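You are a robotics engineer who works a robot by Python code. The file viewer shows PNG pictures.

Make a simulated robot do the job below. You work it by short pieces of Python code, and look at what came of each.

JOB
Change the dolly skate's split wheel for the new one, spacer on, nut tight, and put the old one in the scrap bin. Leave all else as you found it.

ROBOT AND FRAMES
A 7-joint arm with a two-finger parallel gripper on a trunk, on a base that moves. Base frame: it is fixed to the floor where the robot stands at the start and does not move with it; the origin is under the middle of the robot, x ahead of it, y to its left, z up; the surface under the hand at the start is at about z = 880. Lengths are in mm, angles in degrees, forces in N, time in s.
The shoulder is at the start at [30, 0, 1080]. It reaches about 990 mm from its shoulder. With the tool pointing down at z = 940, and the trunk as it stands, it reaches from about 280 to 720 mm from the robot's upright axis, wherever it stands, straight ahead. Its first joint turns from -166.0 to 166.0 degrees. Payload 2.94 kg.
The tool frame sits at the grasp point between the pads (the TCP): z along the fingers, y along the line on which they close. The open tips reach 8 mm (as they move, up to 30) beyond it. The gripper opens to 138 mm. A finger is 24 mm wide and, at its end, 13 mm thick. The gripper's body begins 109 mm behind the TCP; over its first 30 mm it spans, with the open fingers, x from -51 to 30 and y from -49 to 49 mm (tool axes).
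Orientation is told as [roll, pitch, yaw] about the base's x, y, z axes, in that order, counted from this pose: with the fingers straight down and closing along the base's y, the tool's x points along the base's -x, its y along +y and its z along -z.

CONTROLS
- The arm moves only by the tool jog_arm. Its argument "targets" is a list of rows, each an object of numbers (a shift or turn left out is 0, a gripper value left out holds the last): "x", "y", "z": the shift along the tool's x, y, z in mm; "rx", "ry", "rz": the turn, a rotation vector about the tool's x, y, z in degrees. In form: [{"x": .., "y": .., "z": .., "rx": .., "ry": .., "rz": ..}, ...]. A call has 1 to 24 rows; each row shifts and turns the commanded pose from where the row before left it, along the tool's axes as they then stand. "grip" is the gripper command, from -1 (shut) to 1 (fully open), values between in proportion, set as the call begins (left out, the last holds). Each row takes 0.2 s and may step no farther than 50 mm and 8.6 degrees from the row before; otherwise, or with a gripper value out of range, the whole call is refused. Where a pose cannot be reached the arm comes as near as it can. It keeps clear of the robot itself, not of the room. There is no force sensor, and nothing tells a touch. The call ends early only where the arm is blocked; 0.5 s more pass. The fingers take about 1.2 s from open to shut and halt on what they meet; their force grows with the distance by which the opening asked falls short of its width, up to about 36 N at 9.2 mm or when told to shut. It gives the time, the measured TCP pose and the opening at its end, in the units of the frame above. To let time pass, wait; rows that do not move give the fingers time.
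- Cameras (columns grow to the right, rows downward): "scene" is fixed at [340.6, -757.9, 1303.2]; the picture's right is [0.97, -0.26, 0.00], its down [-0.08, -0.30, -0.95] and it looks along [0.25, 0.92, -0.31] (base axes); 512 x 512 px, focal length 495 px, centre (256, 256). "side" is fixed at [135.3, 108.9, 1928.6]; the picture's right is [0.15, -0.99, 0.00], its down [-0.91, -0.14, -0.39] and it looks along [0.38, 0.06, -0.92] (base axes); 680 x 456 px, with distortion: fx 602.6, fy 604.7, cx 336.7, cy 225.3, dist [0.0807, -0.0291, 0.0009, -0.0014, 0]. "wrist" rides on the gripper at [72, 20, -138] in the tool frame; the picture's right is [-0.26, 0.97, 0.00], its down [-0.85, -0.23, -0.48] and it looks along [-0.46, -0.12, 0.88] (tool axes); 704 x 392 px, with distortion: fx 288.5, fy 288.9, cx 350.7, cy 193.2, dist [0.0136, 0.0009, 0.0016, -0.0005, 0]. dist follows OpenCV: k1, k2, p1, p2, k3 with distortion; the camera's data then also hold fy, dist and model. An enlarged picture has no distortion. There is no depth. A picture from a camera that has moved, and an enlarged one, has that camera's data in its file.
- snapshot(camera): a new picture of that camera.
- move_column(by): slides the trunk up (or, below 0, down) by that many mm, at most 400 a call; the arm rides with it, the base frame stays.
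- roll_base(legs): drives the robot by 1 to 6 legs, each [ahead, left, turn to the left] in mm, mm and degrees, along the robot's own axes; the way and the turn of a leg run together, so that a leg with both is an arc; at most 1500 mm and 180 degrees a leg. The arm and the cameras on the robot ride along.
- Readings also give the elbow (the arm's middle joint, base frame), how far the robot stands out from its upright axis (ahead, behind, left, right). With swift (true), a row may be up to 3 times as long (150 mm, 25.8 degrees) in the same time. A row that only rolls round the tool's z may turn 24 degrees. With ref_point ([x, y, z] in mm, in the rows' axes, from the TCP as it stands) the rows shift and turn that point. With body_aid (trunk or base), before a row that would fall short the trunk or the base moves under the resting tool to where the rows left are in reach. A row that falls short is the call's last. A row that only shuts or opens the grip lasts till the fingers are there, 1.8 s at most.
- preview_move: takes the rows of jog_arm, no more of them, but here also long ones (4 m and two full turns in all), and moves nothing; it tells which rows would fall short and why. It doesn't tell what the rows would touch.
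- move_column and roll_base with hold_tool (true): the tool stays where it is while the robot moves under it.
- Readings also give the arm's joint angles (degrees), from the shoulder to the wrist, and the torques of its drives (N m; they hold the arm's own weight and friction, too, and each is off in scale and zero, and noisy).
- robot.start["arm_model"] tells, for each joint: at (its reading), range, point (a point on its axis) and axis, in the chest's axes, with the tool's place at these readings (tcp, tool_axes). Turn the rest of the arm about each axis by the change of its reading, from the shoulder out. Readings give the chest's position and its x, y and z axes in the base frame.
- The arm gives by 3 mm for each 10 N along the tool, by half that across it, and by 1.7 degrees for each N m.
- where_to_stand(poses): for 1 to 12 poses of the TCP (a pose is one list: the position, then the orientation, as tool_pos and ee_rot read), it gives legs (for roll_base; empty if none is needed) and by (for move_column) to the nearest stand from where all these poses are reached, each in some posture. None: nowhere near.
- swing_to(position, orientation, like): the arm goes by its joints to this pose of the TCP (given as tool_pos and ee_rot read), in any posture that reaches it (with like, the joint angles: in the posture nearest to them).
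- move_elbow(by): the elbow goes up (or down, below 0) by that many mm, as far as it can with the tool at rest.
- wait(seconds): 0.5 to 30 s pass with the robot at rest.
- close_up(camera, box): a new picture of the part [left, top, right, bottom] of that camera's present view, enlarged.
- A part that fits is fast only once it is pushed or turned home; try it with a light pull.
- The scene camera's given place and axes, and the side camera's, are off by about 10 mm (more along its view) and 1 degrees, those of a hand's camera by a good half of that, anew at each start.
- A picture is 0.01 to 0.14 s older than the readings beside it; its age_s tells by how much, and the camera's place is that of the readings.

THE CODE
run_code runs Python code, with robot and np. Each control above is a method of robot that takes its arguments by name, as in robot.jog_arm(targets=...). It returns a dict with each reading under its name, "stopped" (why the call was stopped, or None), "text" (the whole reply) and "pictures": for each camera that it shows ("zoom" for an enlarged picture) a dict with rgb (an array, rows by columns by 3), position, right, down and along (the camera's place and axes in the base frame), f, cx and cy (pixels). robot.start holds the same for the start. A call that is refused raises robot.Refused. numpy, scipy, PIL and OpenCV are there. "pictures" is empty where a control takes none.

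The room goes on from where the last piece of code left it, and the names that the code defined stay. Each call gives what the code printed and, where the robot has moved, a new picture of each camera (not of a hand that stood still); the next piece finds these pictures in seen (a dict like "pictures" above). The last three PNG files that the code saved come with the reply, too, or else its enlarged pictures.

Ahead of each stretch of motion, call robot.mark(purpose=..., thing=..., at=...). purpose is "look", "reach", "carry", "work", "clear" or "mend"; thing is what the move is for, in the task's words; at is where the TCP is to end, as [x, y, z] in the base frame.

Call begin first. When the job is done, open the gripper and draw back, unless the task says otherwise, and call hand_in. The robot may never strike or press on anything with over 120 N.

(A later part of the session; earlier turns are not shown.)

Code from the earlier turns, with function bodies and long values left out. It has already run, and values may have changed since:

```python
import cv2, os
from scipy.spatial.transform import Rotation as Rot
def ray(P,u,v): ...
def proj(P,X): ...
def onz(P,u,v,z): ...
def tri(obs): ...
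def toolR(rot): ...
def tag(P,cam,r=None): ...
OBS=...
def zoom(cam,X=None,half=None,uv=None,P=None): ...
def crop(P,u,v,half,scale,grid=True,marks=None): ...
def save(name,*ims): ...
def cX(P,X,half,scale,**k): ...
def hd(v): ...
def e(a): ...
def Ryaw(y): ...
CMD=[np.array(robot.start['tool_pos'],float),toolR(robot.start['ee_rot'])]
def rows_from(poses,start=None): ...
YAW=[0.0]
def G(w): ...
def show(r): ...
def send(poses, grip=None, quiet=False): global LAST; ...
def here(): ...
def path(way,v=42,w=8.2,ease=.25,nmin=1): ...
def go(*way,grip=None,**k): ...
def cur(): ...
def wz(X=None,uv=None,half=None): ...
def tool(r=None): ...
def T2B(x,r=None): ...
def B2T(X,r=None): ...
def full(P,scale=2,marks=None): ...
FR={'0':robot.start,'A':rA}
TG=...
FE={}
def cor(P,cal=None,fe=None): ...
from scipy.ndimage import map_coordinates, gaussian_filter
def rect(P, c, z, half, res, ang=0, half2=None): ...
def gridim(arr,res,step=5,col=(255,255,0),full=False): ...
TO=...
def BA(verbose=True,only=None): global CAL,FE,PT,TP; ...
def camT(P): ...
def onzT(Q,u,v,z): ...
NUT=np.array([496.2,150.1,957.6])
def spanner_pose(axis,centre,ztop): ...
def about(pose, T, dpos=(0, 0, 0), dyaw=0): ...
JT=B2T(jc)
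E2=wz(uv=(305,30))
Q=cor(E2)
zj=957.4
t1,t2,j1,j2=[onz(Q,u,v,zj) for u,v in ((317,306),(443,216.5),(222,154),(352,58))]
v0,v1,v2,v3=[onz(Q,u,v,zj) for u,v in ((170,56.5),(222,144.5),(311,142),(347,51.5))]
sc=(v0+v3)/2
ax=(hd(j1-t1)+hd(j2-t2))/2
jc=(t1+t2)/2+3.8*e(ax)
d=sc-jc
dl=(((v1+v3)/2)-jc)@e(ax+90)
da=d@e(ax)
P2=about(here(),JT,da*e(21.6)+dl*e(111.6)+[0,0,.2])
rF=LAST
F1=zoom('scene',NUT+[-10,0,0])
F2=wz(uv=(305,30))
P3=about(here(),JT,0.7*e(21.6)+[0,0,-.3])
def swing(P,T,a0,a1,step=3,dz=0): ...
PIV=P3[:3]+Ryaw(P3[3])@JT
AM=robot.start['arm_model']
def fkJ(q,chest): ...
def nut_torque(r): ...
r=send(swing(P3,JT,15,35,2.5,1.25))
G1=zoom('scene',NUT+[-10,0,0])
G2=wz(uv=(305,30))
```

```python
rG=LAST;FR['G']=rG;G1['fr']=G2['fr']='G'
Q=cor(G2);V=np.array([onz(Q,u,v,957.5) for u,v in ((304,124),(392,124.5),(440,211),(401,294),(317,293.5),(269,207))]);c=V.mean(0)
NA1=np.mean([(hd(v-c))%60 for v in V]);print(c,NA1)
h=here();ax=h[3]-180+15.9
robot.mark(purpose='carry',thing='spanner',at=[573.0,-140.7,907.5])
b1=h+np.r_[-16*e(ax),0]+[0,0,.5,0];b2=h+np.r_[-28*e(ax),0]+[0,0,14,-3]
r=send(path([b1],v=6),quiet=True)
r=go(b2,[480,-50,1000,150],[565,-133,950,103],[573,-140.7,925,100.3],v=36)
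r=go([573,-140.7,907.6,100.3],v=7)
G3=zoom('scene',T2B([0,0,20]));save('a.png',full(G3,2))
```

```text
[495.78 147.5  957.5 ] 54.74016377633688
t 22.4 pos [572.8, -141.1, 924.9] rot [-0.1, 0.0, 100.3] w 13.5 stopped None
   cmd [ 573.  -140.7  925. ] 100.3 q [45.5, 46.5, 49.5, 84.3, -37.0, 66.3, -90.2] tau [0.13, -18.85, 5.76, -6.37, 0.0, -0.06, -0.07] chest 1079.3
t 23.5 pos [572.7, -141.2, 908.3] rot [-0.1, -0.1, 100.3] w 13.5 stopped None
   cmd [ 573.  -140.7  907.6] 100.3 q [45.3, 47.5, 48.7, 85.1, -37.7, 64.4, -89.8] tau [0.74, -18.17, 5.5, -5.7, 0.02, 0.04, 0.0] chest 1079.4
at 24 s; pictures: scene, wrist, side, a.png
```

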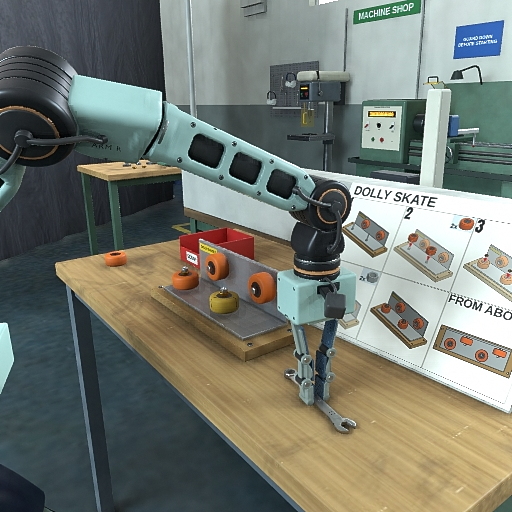

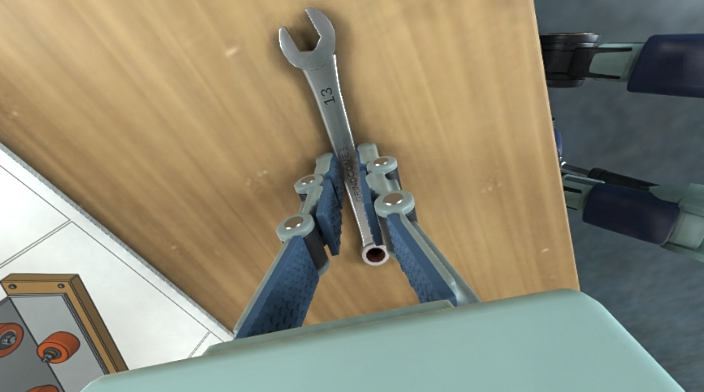

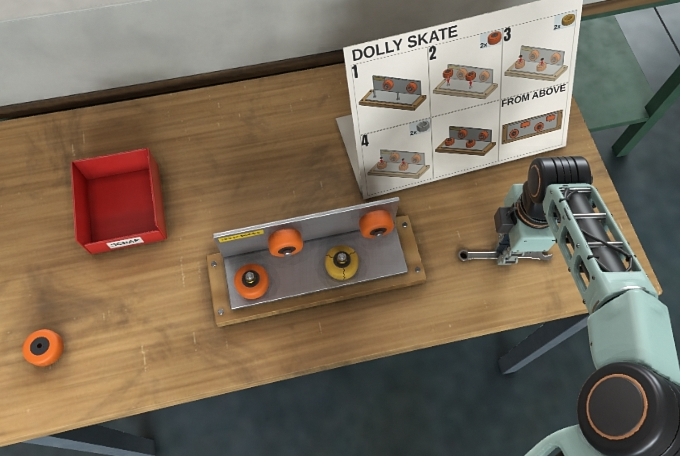

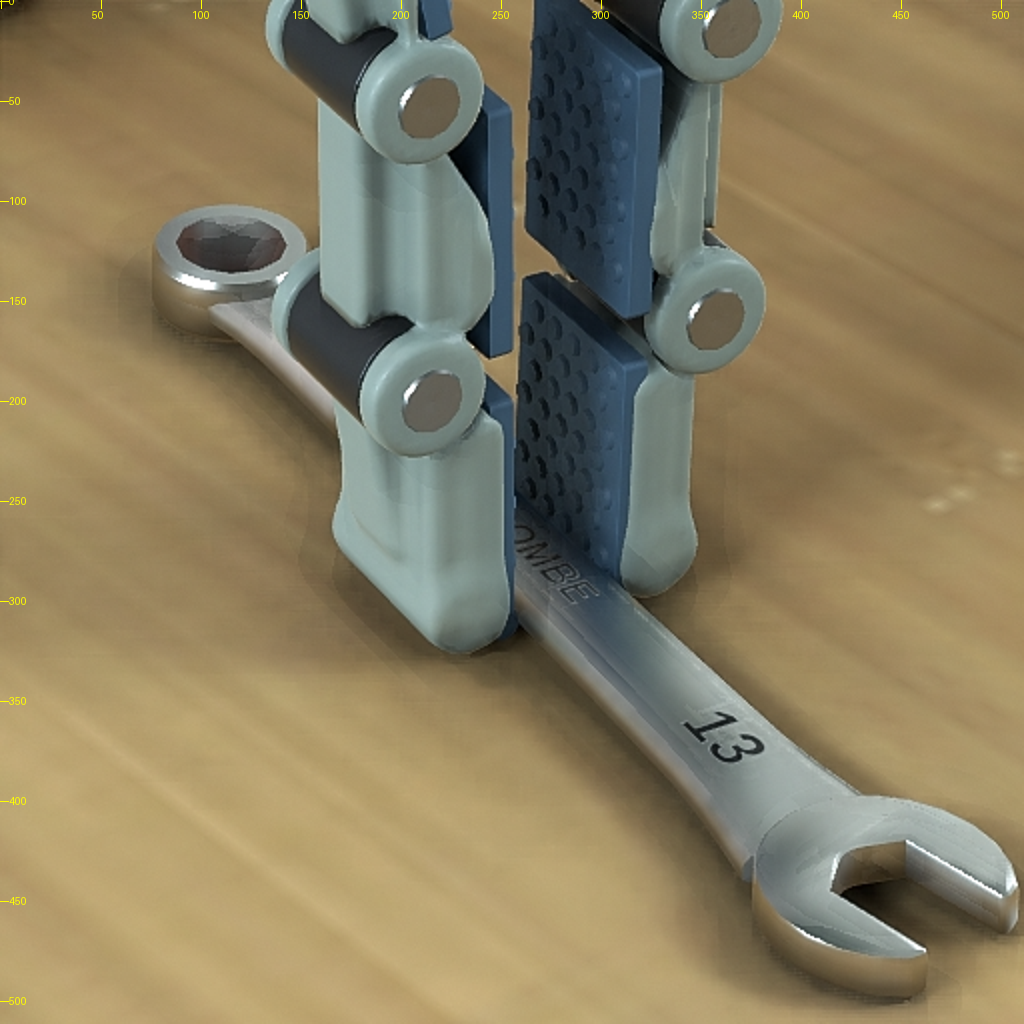

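```python
def hexfit(P,centre,z,R=7.5,search=1.5,zs=(0,)):
    # fit the nut's top hexagon to the picture's edges
    g=cv2.GaussianBlur(P['rgb'].astype(np.float32),(0,0),.8);gx=cv2.Sobel(g,cv2.CV_32F,1,0);gy=cv2.Sobel(g,cv2.CV_32F,0,1);Q=cor(P)
    def score(x):
        V=np.array([np.r_[x[:2],z]+R*e(x[2]+60*k) for k in range(7)]);uv=proj(Q,V);s=0
        for a,b in zip(uv[:-1],uv[1:]):
            p=a+(b-a)*np.linspace(.12,.88,14)[:,None];n=np.array([-(b-a)[1],(b-a)[0]]);n/=np.linalg.norm(n)
            v=np.stack([map_coordinates(gx[...,c],p.T[::-1],order=1)*n[0]+map_coordinates(gy[...,c],p.T[::-1],order=1)*n[1] for c in range(3)])
            s+=np.sqrt(np.linalg.norm(v,axis=0)).mean()
        return -s
    from scipy.optimize import minimize
    c=[(score([centre[0]+a,centre[1]+b,t]),centre[0]+a,centre[1]+b,t) for a in np.linspace(-search,search,5) for b in np.linspace(-search,search,5) for t in range(0,60,6)]
    c.sort();best=min((minimize(score,k[1:],method='Nelder-Mead',options=dict(initial_simplex=np.array(k[1:])+np.r_[np.zeros((1,3)),np.diag([.3,.3,3])],xatol=.02,fatol=.01)) for k in c[:4]),key=lambda s:s.fun)
    x=best.x;return x,proj(Q,np.array([np.r_[x[:2],z]+R*e(x[2]+60*k) for k in range(7)]))
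ST=np.array([495.7,149.8,960.0])
H1=zoom('side',ST);H2=zoom('scene',ST)
x,uv=hexfit(H1,ST,957.5);print(x)
save('a.png',cX(H1,ST-[0,0,5],50,6,marks=[(uv,'red')]),cX(H2,ST-[0,0,5],50,6))
NA1=x[2]%60
assert abs(NA1-55)<4
robot.mark(purpose='clear',thing='spanner',at=[573.0,-140.7,940])
r=send([here()],grip=26,quiet=True)
y0=NA1-120
robot.mark(purpose='reach',thing='nut',at=[495.7,149.8,981])
r=go([570,-135,945,98],[500,10,1030,15],[494,140,1025,y0+8],[495.7,149.8,1000,y0],v=40)
rH=LAST;FR['H']=rH
H3=zoom('scene',ST+[0,0,25]);H4=wz(X=ST);H3['fr']=H4['fr']='H'
save('b.png',full(H3,2));save('c.png',full(H4,2))
```

```text
[495.47 149.59   4.61]
Traceback (most recent call last):
  File "code25", line 21, in <module>
    assert abs(NA1-55)<4
           ^^^^^^^^^^^^^
AssertionError
at 24 s; pictures: a.png
```

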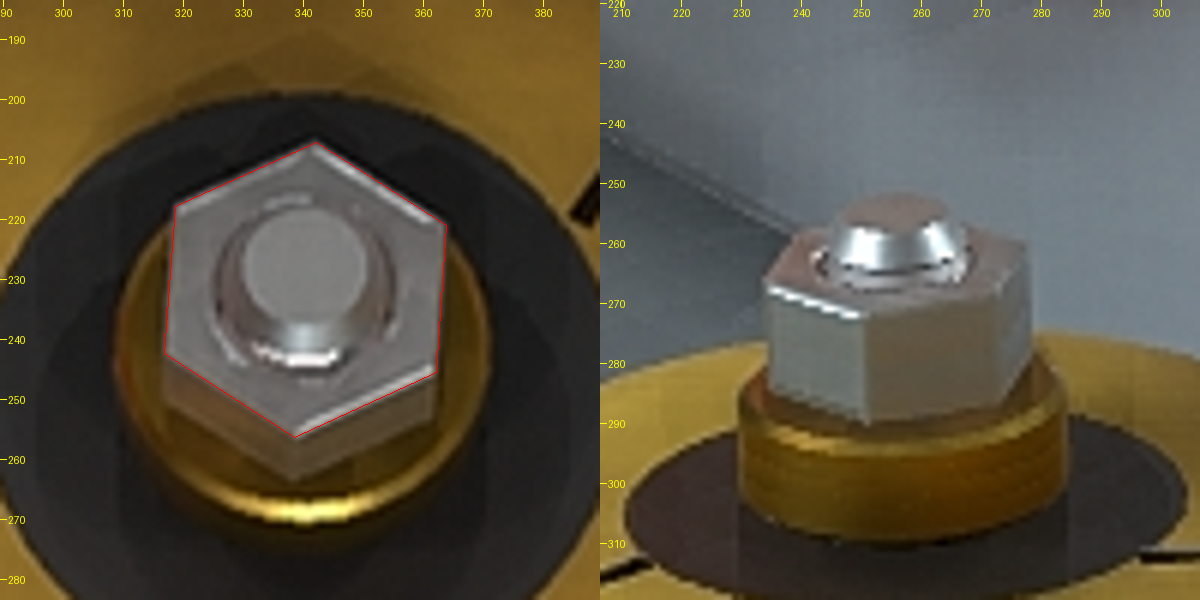

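```python
robot.mark(purpose='clear',thing='spanner',at=[573.0,-140.7,940])
r=send([here()],grip=26,quiet=True)
y0=NA1-120
robot.mark(purpose='reach',thing='nut',at=[495.7,149.8,981])
pp=path([[570,-135,945,98],[500,10,1030,15],[494,140,1025,y0+8],[495.7,149.8,1000,y0]],v=40,w=8.5);print(len(pp))
r=send(pp)
rH=LAST;FR['H']=rH
H3=zoom('scene',ST+[0,0,25]);H4=wz(X=ST);H3['fr']=H4['fr']='H'
save('b.png',full(H3,2));save('c.png',full(H4,2))
```

```text
29
t 29.4 pos [493.6, 110.0, 1027.6] rot [0.2, 0.2, -83.0] w 25.8 stopped None
   cmd [ 494.25  113.17 1027.31] -82.55 q [7.6, 19.3, 26.1, 96.6, -9.1, 65.9, 103.8] tau [-0.84, -13.9, 1.63, -7.95, 0.09, -0.01, 0.0] chest 1079.6
t 30.8 pos [495.4, 148.5, 1000.1] rot [0.1, -0.2, -115.4] w 25.8 stopped None
   cmd [ 495.7  149.8 1000. ] -115.39 q [-2.0, 22.4, 20.0, 96.3, -8.5, 62.9, 140.0] tau [-0.13, -15.42, 1.5, -7.05, 0.01, -0.1, -0.08] chest 1079.6
at 31 s; pictures: scene, wrist, side, b.png, c.png
```

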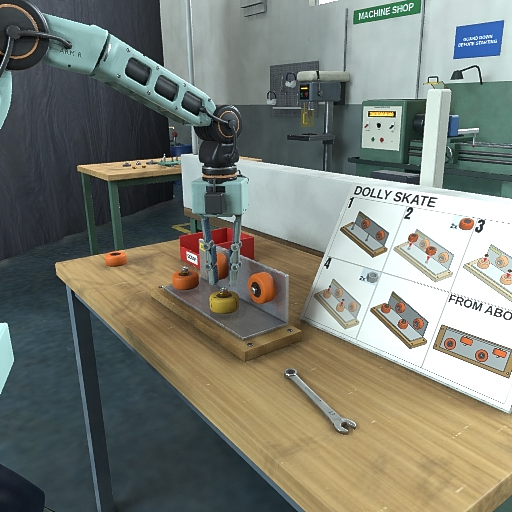

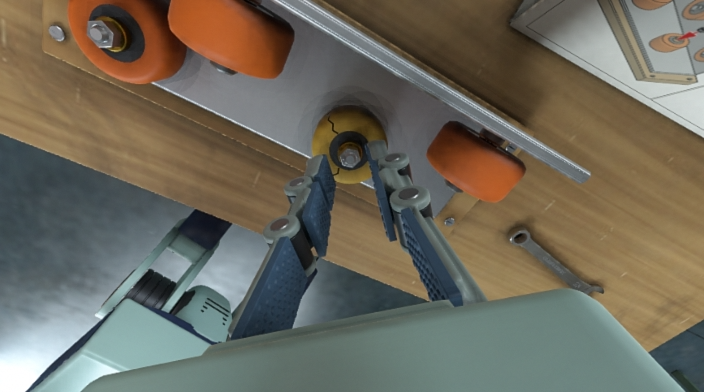

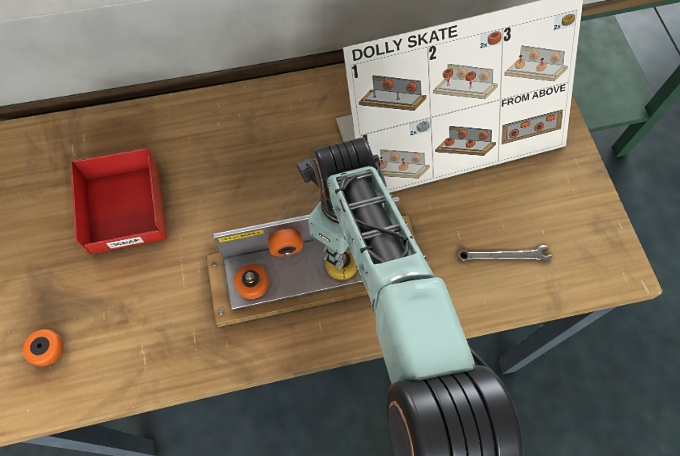

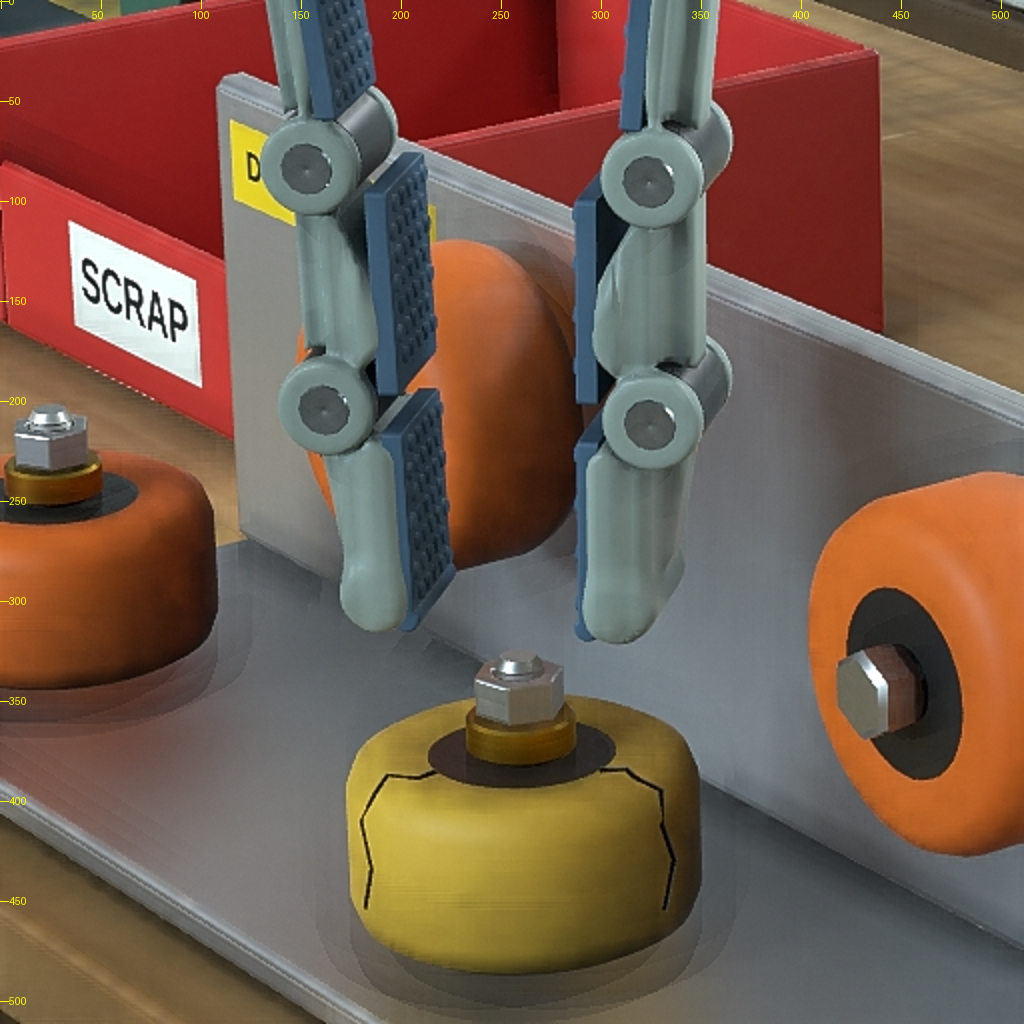

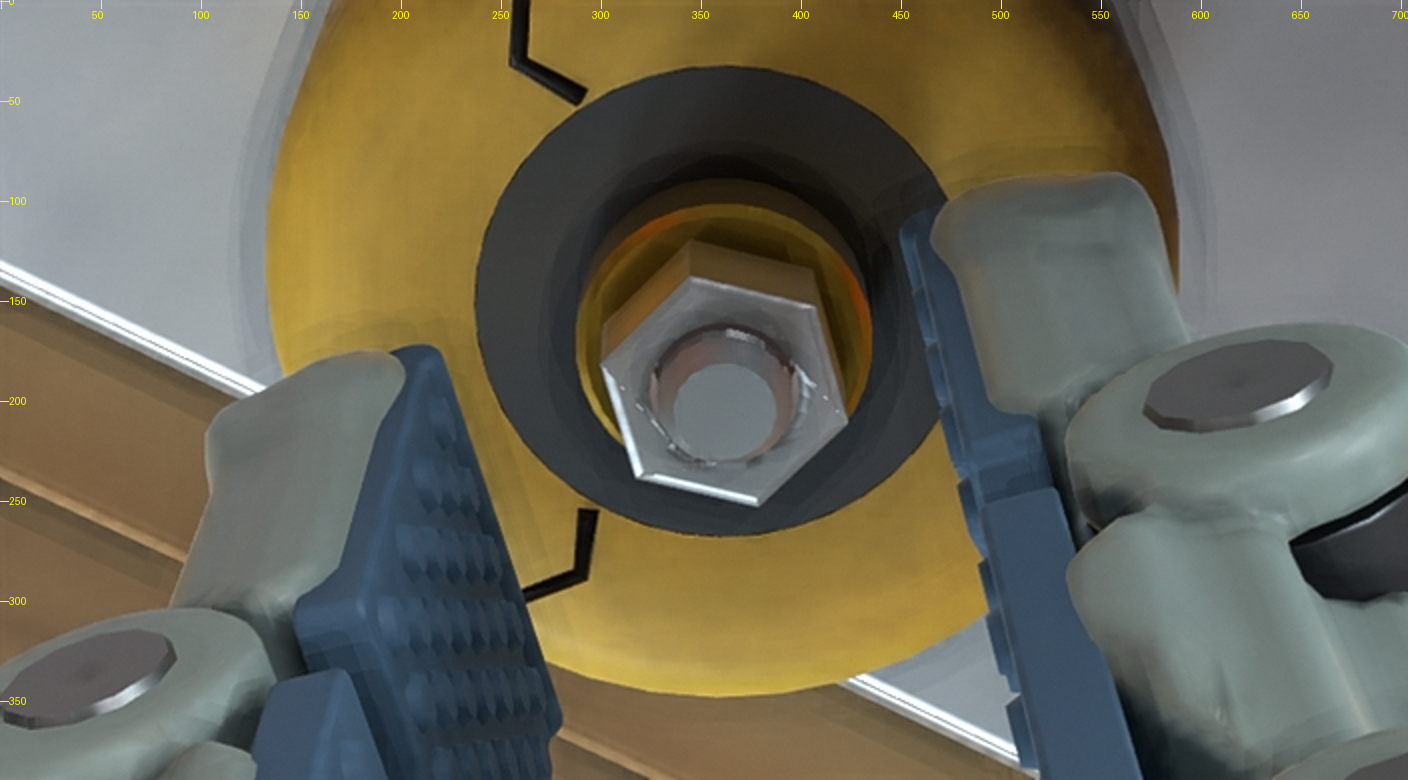

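```python
TG['k1h']=([13.7,13.7,-7.5],[.3,2,3]);TG['k2h']=([13.7,14.6,-47.5],[.3,2,3])
TO+=[('k1h',-1,1,H3,324,212,.2),('k1h',-1,-1,H3,161.5,204.5,.2),('k2h',-1,1,H3,323.5,89.5,.2),('k2h',-1,-1,H3,152.5,83,.2),('k1h',1,1,H4,619,190,.2),('k1h',1,-1,H4,44,336,.3)]
OBS['stud']+=[(H4,362,205.5),(H3,259.5,329.5)]
HW=cur()['wrist'];HW['fr']='H'
OBS['sBR']+=[];OBS['sFR']+=[(HW,449.5,222,.8)];OBS['sFL']+=[(HW,56,33,.8)];OBS['wR']+=[(HW,590,175,1.5)]
BA(only=['stud','stud2','n_a','scr1'])
Q=camT(H4);zst=(tool(rH)[0][2]+FE['H'][2]-PT['stud'][2])
print('stud in tool',onzT(Q,362,205.5,zst),zst)
V=np.array([onzT(Q,u,v,zst+2.5) for u,v in ((345,138),(406,152.5),(423.5,210.5),(378,252.5),(318,238.5),(300,181))]);c=V.mean(0)
print(c,[round(hd(v-c),1) for v in V],np.linalg.norm(V-c,axis=1))
```

```text
stud2 wrist D 97 153 mm [0.17 2.67]
   b1 wrist 0 664 299 mm [ 0.25 -1.78]
   b2 wrist 0 212 341 mm [-0.44 -2.11]
   tip34 wrist A 476 30 mm [1.25 0.05]
   k1 wrist A 175.5 173 mm [ 0.56 -0.16]
{'side': array([-4.1 , -2.49, -0.04,  0.6 ,  0.47, -0.39]), 'scene': array([-11.56, -10.23,   8.03,   0.36,  -0.72,   0.8 ]), 'wrist': array([-0.13,  4.48, -8.88, -0.14,  0.39,  0.24])} 69.67149583565286
{'0': array([-0.19, -0.38, -1.04,  0.01,  0.1 , -0.14]), 'A': array([-0.6 , -0.11,  0.12,  0.21,  0.03,  0.04]), 'B': array([ 0.56, -0.77, -0.04, -0.06, -0.05,  0.02]), 'C': array([-0., -0., -0.,  0.,  0.,  0.]), 'D': array([ 0.29,  0.28,  0.46,  0.03, -0.01,  0.1 ]), 'E': array([ 0., -0.,  0., -0.,  0., -0.]), 'F': array([ 0.,  0.,  0., -0., -0., -0.]), 'G': array([-0.,  0.,  0.,  0.,  0.,  0.]), 'H': array([ 0.  ,  0.91,  0.24,  0.07,  0.03, -0.01])}
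{'tip34': array([11.99,  0.94, 29.67]), 'k1': array([14.54, 13.64, -7.6 ]), 'k2': array([ 14.8 ,  14.68, -47.76]), 'tip138': array([11.73, -0.02,  7.82]), 'k1b': array([13.26, 13.46, -8.4 ]), 'k2b': array([ 13.33,  14.46, -48.44]), 'k1h': array([13.43, 13.72, -5.89]), 'k2h': array([ 13.67,  14.75, -46.34])}
stud [495.65 149.33 960.16] [0.42 0.48 0.78]
stud2 [436.92 297.8  959.85] [0.66 0.71 0.83]
n_a [489.65 153.96 957.64] [0.44 0.51 0.78]
scr1 [ 630.86 -141.08  878.96] [0.61 0.62 0.79]
stud in tool [-0.08  0.25 40.18] 40.17749032182451
[ 0.09  0.28 42.68] [np.float64(0.2), np.float64(59.0), np.float64(119.5), np.float64(-179.7), np.float64(-120.7), np.float64(-60.0)] [7.37 7.39 7.46 7.42 7.44 7.41]
at 31 s; pictures: none, as the robot has not moved
```

```python
AX=np.array([495.9,149.7])
def rollrows(y1,step=24):
    h=here();n=int(np.ceil(abs(y1-h[3])/step-1e-9));return [np.r_[h[:3],y] for y in np.linspace(h[3],y1,n+1)[1:]]
def rows_from(poses,start=None):
    p,R=start or CMD;out=[]
    for q,Q in poses:
        d=R.T@(q-p);w=np.degrees(Rot.from_matrix(R.T@Q).as_rotvec())
        out.append({k:float(round(v,5)) for k,v in zip(('x','y','z','rx','ry','rz'),np.r_[d,w])});p,R=q,Q
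    return out
robot.mark(purpose='reach',thing='nut',at=[495.9,149.7,980.5])
r=go([*AX,980.5,y0],v=9,grip=22)
r=send([here()],grip=0)
I0=zoom('scene',ST+[0,0,5])
robot.mark(purpose='work',thing='nut',at=[495.9,149.7,980.5])
if 11<r['grip_width']<14.5:
    r=send(rollrows(y0+300))
I1=zoom('scene',ST+[0,0,5]);I2=wz(X=ST)
save('a.png',cX(I0,ST,60,5),cX(I1,ST,60,5));save('b.png',full(I2,2))
```

```text
t 31.7 pos [495.9, 149.2, 979.4] rot [0.1, -0.2, -115.4] w 21.3 stopped None
   cmd [495.9 149.7 980.5] -115.39 q [-1.0, 23.9, 21.5, 97.7, -9.9, 60.4, 141.2] tau [-0.34, -15.46, 1.72, -7.53, 0.05, -0.05, -0.09] chest 1079.3
t 32.5 pos [495.5, 150.4, 980.1] rot [0.2, -0.2, -115.4] w 13.1 stopped None
   cmd [495.9 149.7 980.5] -115.39 q [-1.0, 23.8, 21.5, 97.6, -9.9, 60.4, 141.2] tau [-0.21, -14.54, 2.04, -5.9, 0.21, 0.18, -0.03] chest 1079.3
t 35.6 pos [496.8, 148.8, 980.7] rot [0.0, 0.0, -175.5] w 13.1 stopped None
   cmd [495.9 149.7 980.5] 184.61 q [33.7, 52.4, 82.7, 97.6, -53.2, 79.7, -126.6] tau [-0.41, -14.29, 6.84, -4.62, 0.02, -0.13, -0.11] chest 1079.7
at 36 s; pictures: scene, wrist, side, a.png, b.png
```

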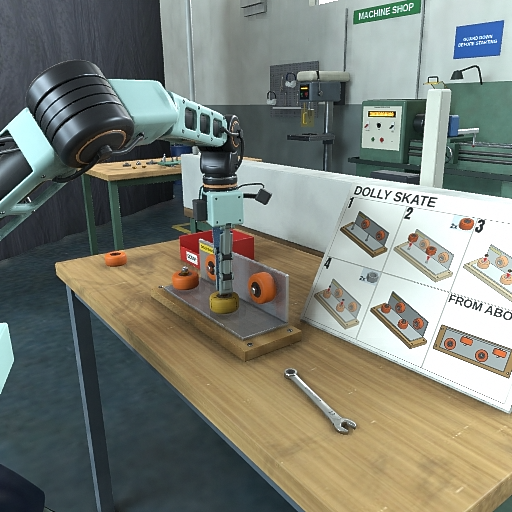

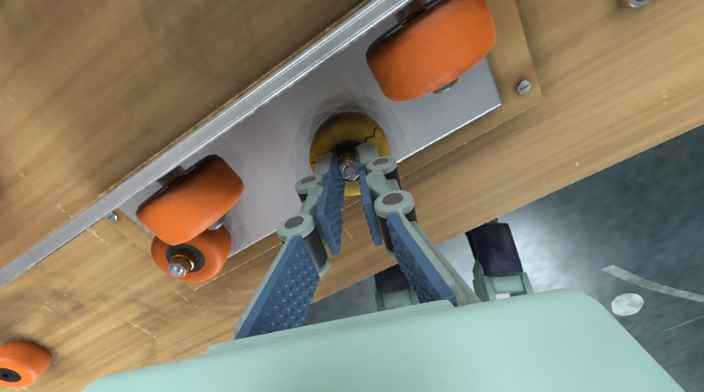

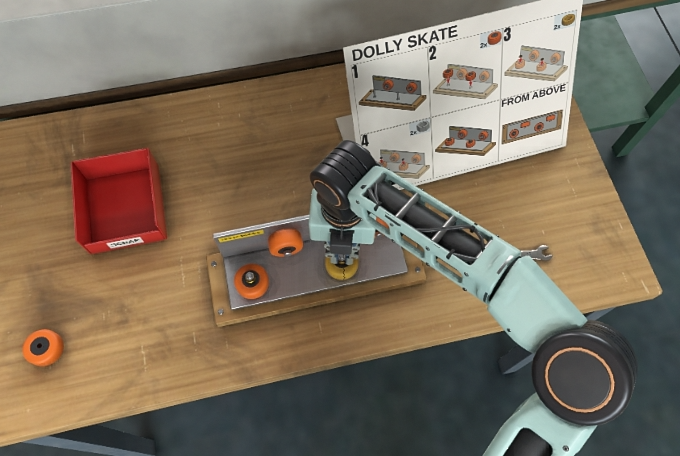

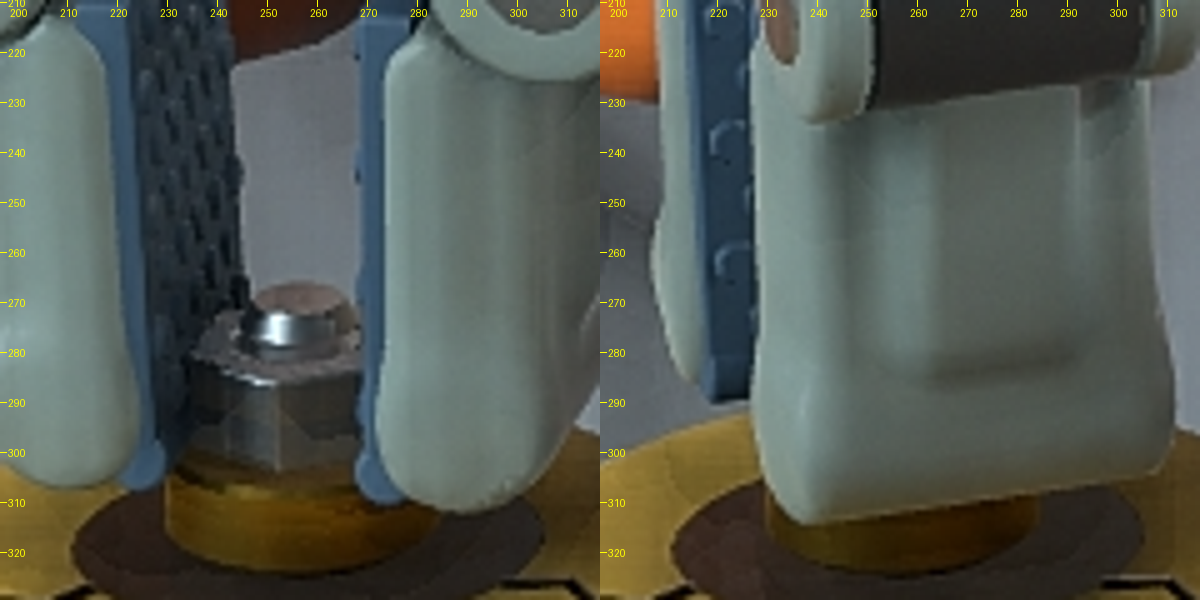

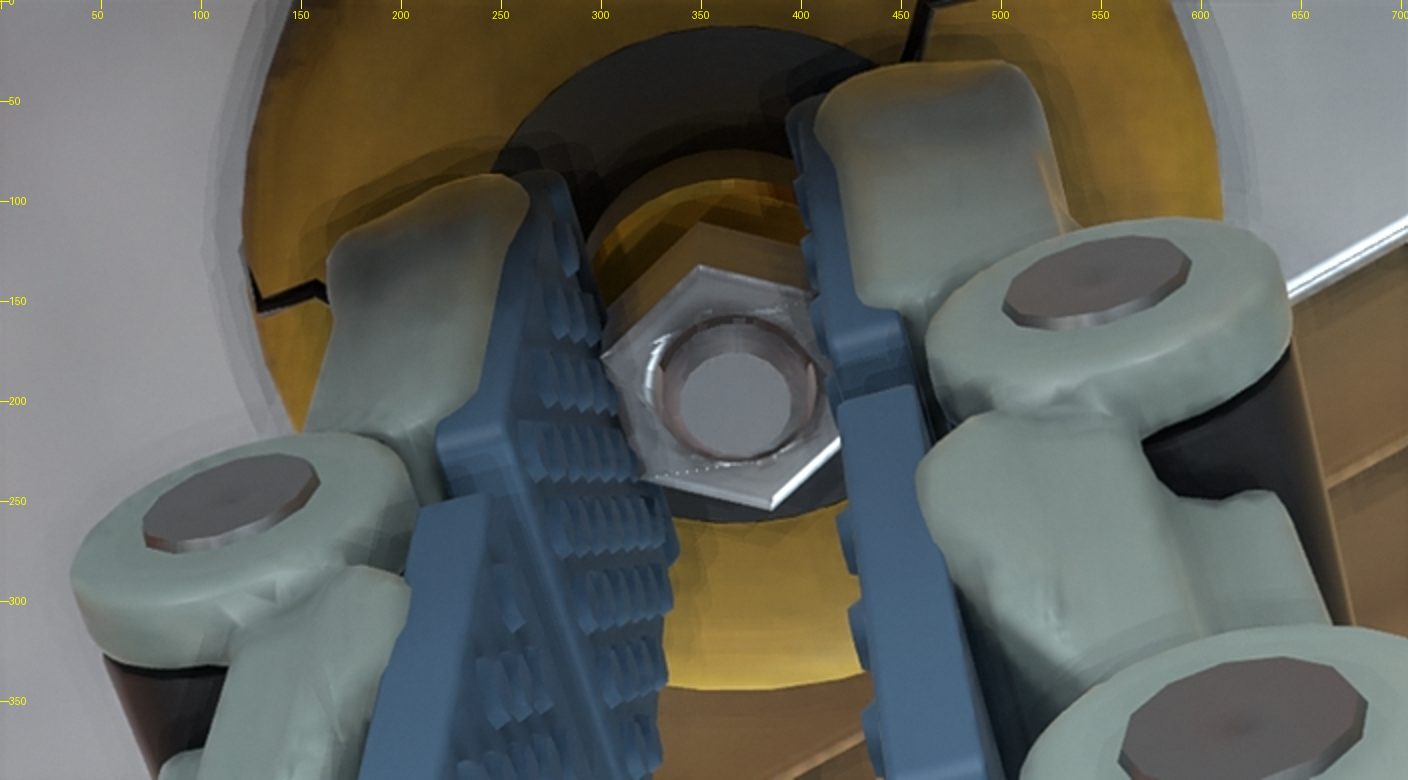

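```python
def back(z,y=None,grip=23):
    y=y0 if y is None else y
    r=send([np.r_[AX,z,YAW[0]]],grip=grip,quiet=True)
    return send(rollrows(y))
r=back(981.3);print(r['elbow'])
K1=zoom('scene',ST+[0,0,5]);K2=wz(X=ST)
save('a.png',cX(I0,ST,50,6),cX(K1,ST,50,6));save('b.png',full(K2,2))
```

```text
t 39.1 pos [496.4, 148.5, 981.2] rot [0.1, 0.0, -115.8] w 23.1 stopped None
   cmd [495.9 149.7 981.3] -115.39 q [-1.7, 23.5, 20.4, 97.8, -9.2, 60.2, 140.9] tau [-0.27, -15.06, 1.98, -7.27, -0.04, -0.07, 0.03] chest 1079.6
[203.6, 15.8, 1397.6]
at 39 s; pictures: scene, wrist, side, a.png, b.png
```

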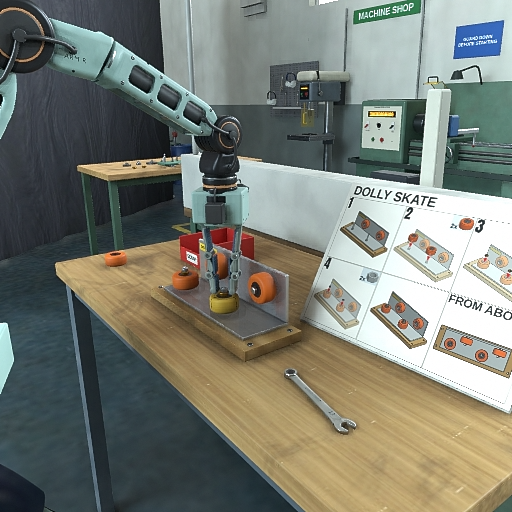

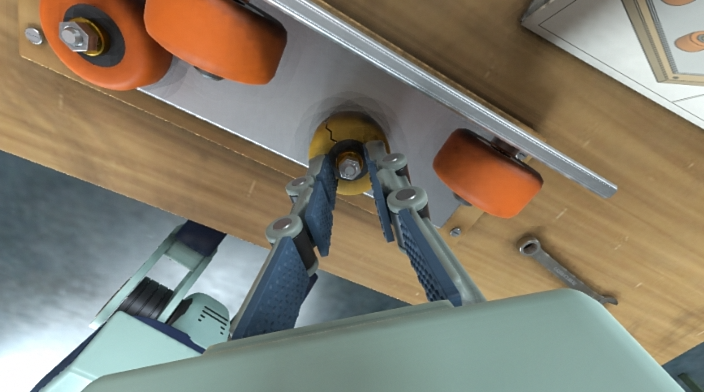

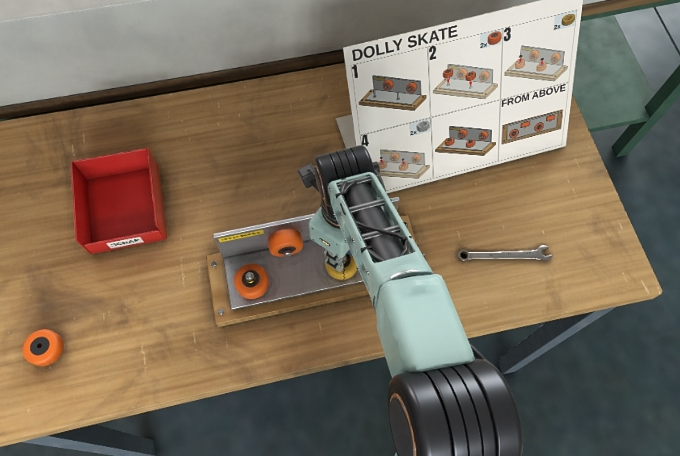

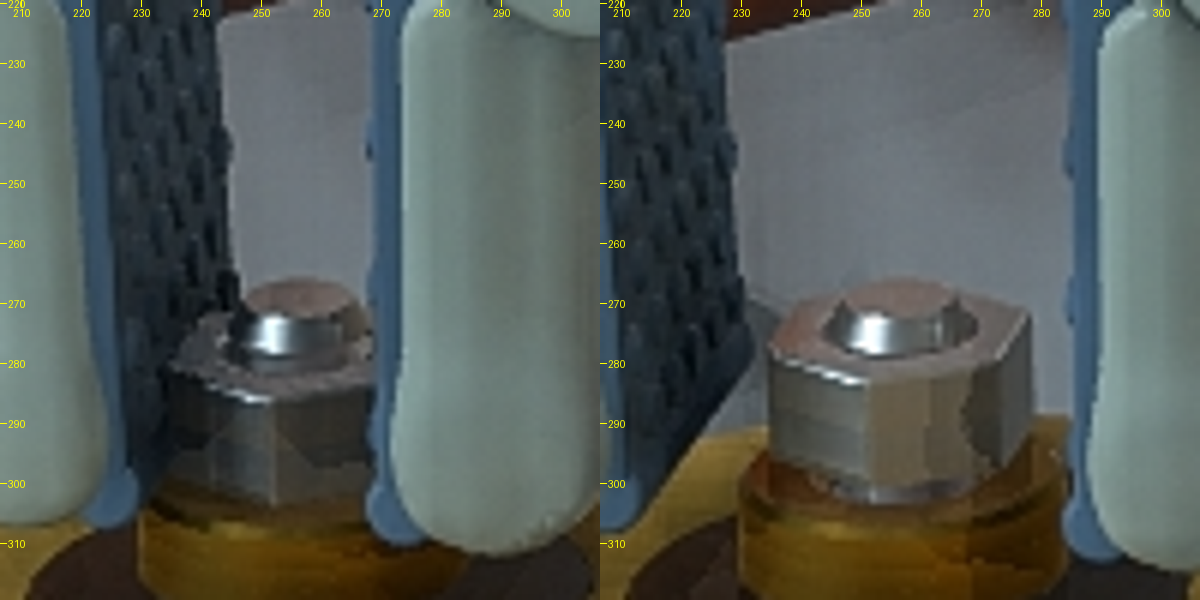

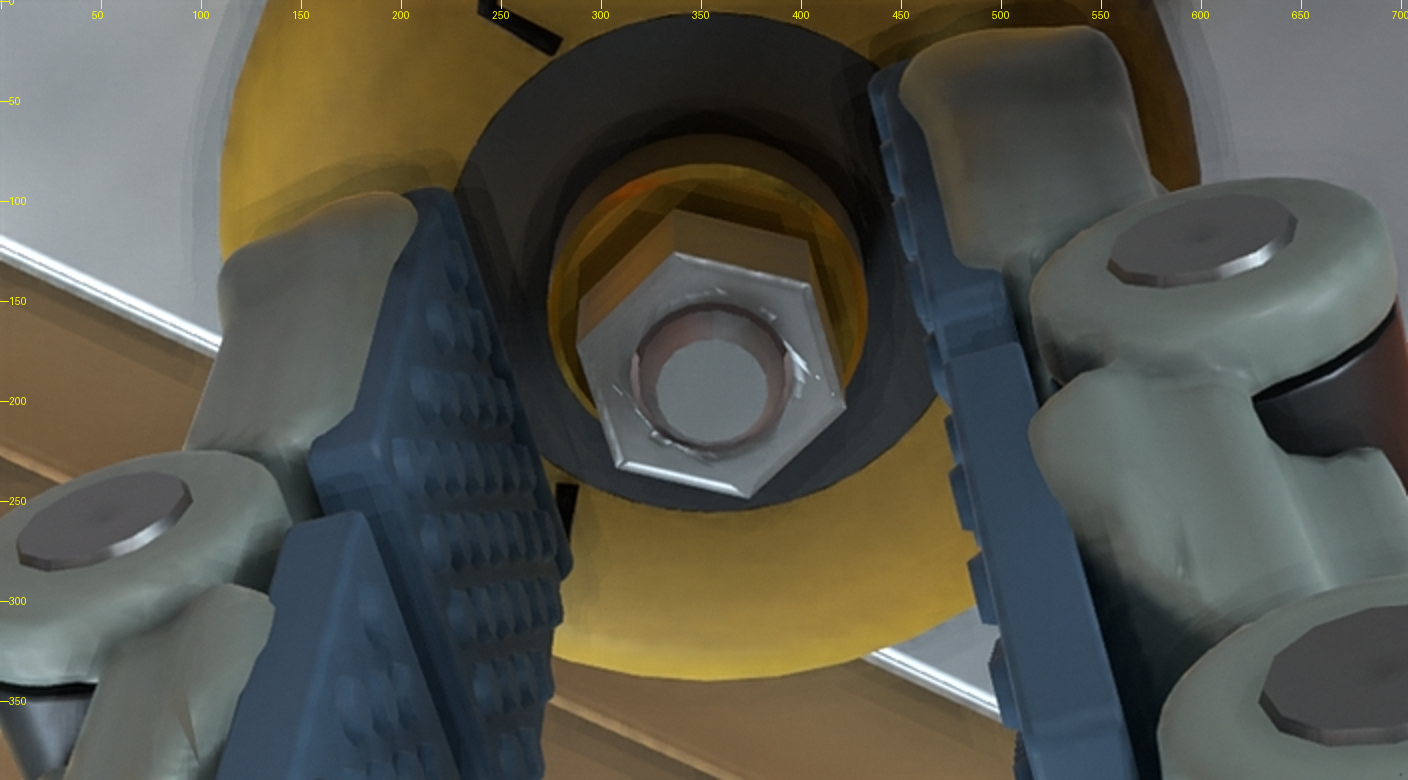

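```python
def shift(Pa,Pb,box,rng=10):
    # sub-pixel shift of a patch between two enlarged pictures of the same box
    u0,v0,u1,v1=box
    A=cv2.resize(cv2.cvtColor(Pa['rgb'],cv2.COLOR_RGB2GRAY),None,fx=4,fy=4,interpolation=cv2.INTER_CUBIC);B=cv2.resize(cv2.cvtColor(Pb['rgb'],cv2.COLOR_RGB2GRAY),None,fx=4,fy=4,interpolation=cv2.INTER_CUBIC)
    m=cv2.matchTemplate(B[4*(v0-rng):4*(v1+rng),4*(u0-3):4*(u1+3)],A[4*v0:4*v1,4*u0:4*u1],cv2.TM_CCOEFF_NORMED);_,s,_,(x,y)=cv2.minMaxLoc(m)
    return x/4-3,y/4-rng,round(s,2)
KS=[K1];zg=981.3;nst=1
def stroke_off():
    global zg,nst
    r=send([here()],grip=0,quiet=True);assert 12<r['grip_width']<14,r['grip_width']
    r=send(rollrows(y0+300),quiet=True);assert not r['stopped'];nst+=1
    print('stroke',nst,r['tool_pos'],r['grip_width'],r['joint torques'])
    return r
for i in range(3):
    stroke_off();zg+=1.04
    r=back(zg);K=zoom('scene',ST+[0,0,5]);dv=int(round(2.9*(nst-2)))
    s=shift(KS[-1],K,(236,274-dv,256,290-dv));KS.append(K);print('shift px',s)
    if abs(s[1]+2.9)>1.2: break
K2=wz(X=ST)
save('a.png',*[cX(K,ST,40,5) for K in KS]);save('b.png',full(K2,2))
```

```text
stroke 2 [495.2, 148.4, 981.4] 13.3 [0.2, -13.43, 7.56, -6.17, -0.78, -0.3, -0.08]
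t 47.2 pos [496.5, 149.1, 982.6] rot [-0.1, 0.3, -115.5] w 23.4 stopped None
   cmd [495.9  149.7  982.34] -115.39 q [-0.6, 23.7, 21.8, 97.6, -9.6, 60.5, 141.0] tau [-0.05, -15.63, 2.08, -7.5, 0.07, -0.05, 0.01] chest 1079.3
shift px (0.25, -2.5, 0.8)
stroke 3 [496.4, 148.7, 982.6] 13.2 [-0.05, -13.69, 7.4, -3.53, 0.64, 0.4, -0.09]
t 54.6 pos [496.6, 148.5, 983.2] rot [-0.1, 0.2, -115.7] w 23.3 stopped None
   cmd [495.9  149.7  983.38] -115.39 q [-1.4, 23.5, 20.6, 97.5, -9.0, 60.6, 140.5] tau [-0.67, -15.55, 1.84, -7.2, 0.07, 0.03, -0.11] chest 1079.5
shift px (0.0, -3.0, 0.77)
stroke 4 [495.7, 147.9, 983.3] 13.4 [1.22, -14.49, 6.23, -4.48, -0.21, 0.5, 0.0]
t 62.0 pos [495.4, 147.7, 983.3] rot [-0.2, 0.2, -115.8] w 23.1 stopped None
   cmd [495.9  149.7  984.42] -115.39 q [-1.6, 23.3, 20.4, 97.6, -8.8, 60.7, 140.7] tau [-0.31, -14.89, 1.65, -7.97, 0.09, 0.09, -0.08] chest 1079.1
shift px (-0.25, -3.0, 0.68)
at 62 s; pictures: scene, wrist, side, a.png, b.png
```

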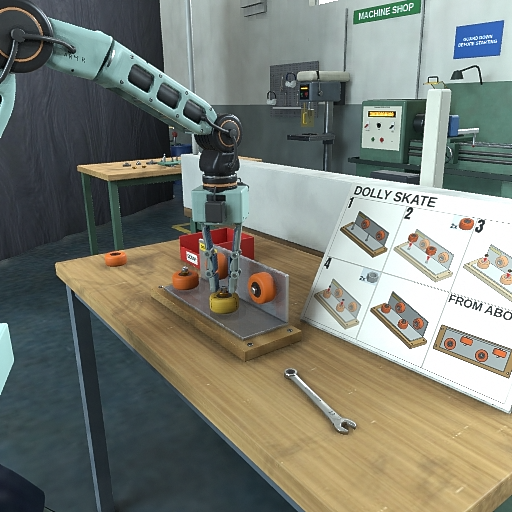

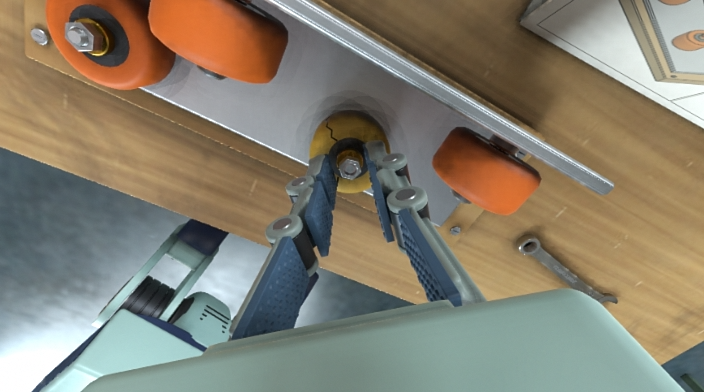

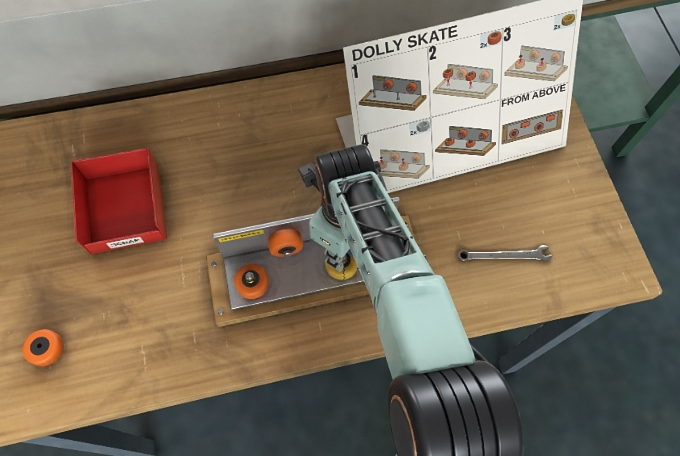

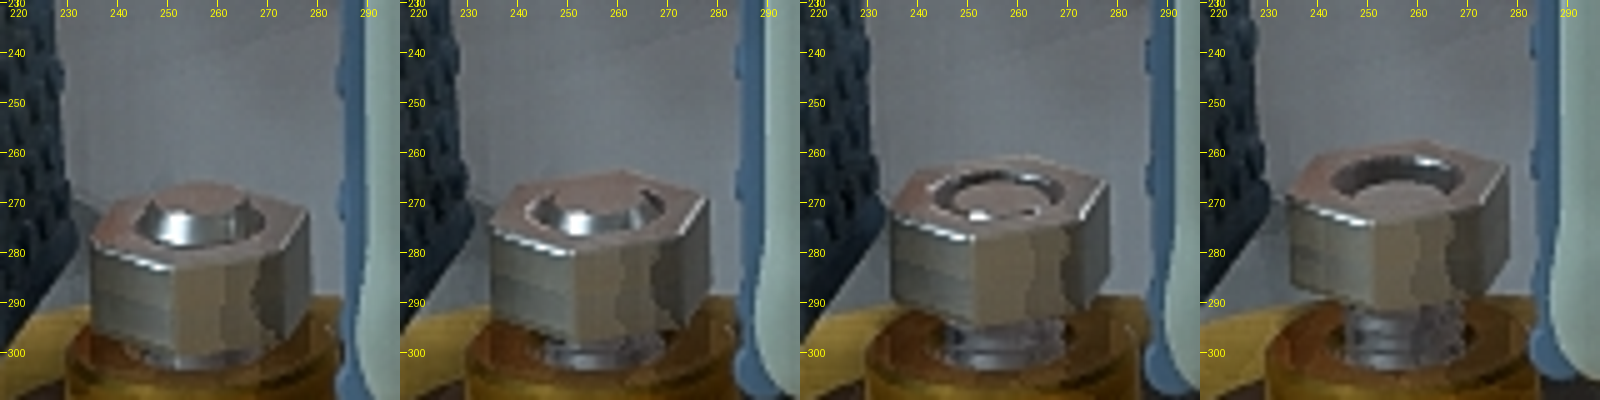

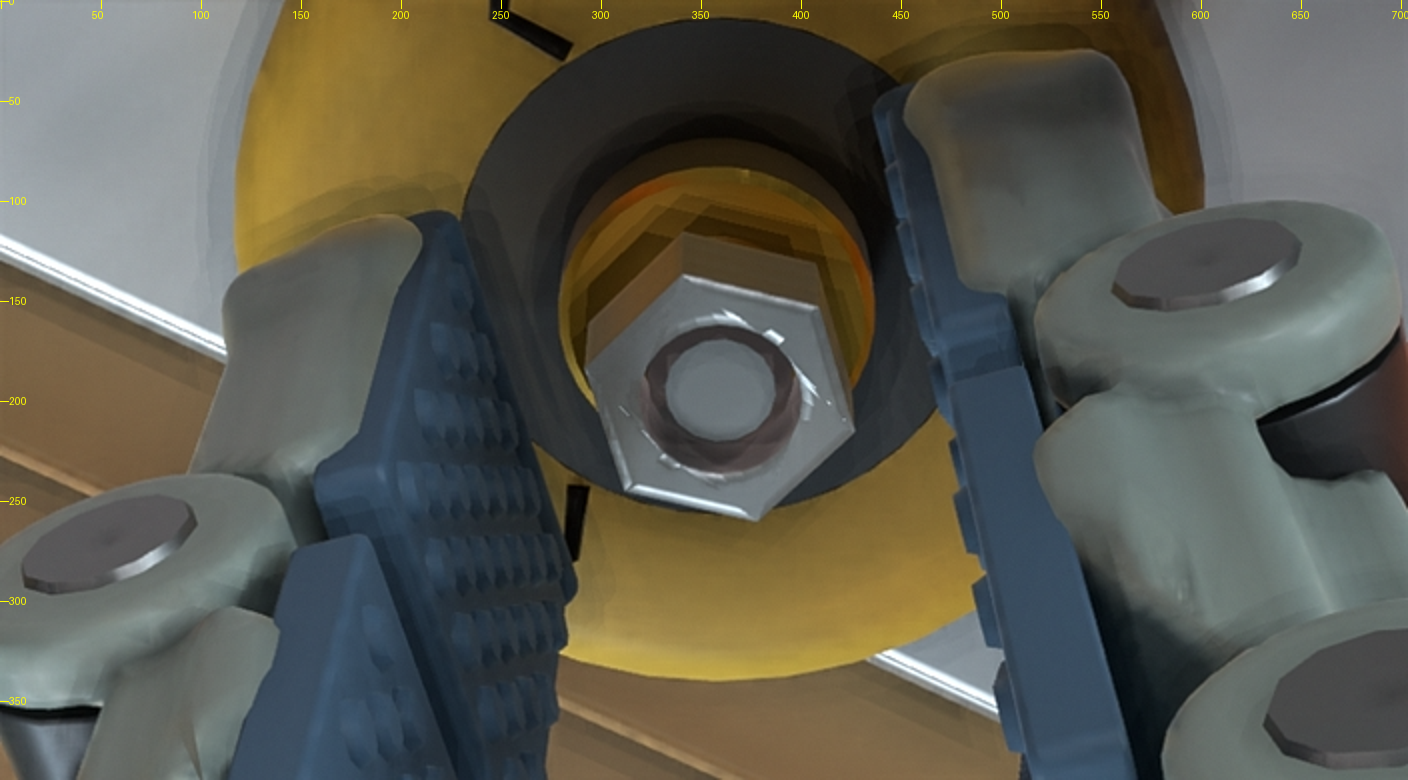

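```python
def stroke_pull(up=2.5):
    global nst
    r=send([here()],grip=0,quiet=True);assert 12<r['grip_width']<14,r['grip_width']
    p=here()+[0,0,up,0];r=send([p]+[np.r_[p[:3],y] for y in np.linspace(p[3],y0+300,14)[1:]]);nst+=1
    global L1,L2
    L1=zoom('scene',ST+[0,0,5]);L2=wz(uv=(349,168))
    print('finger rise since first stroke (mm)',-shift(I1,L1,(228,215,312,240),rng=40)[1]/2.8,shift(I1,L1,(228,215,312,240),rng=40),'threaded would be',1.04*(nst-1),'free',CMD[0][2]-980.5-1)
    save('a.png',cX(I1,ST,60,5),cX(L1,ST,60,5));save('b.png',full(L2,2))
stroke_pull()
```

```text
t 66.0 pos [496.7, 148.7, 984.1] rot [0.0, 0.3, -175.2] w 12.9 stopped None
   cmd [495.9  149.7  986.92] 184.61 q [34.1, 52.1, 83.2, 97.7, -52.9, 79.6, -127.0] tau [0.88, -15.52, 8.85, -6.59, -0.28, 0.02, -0.06] chest 1080.5
finger rise since first stroke (mm) 3.660714285714286 (-0.5, -10.25, 0.98) threaded would be 4.16 free 5.419999999999845
at 66 s; pictures: scene, wrist, side, a.png, b.png
```

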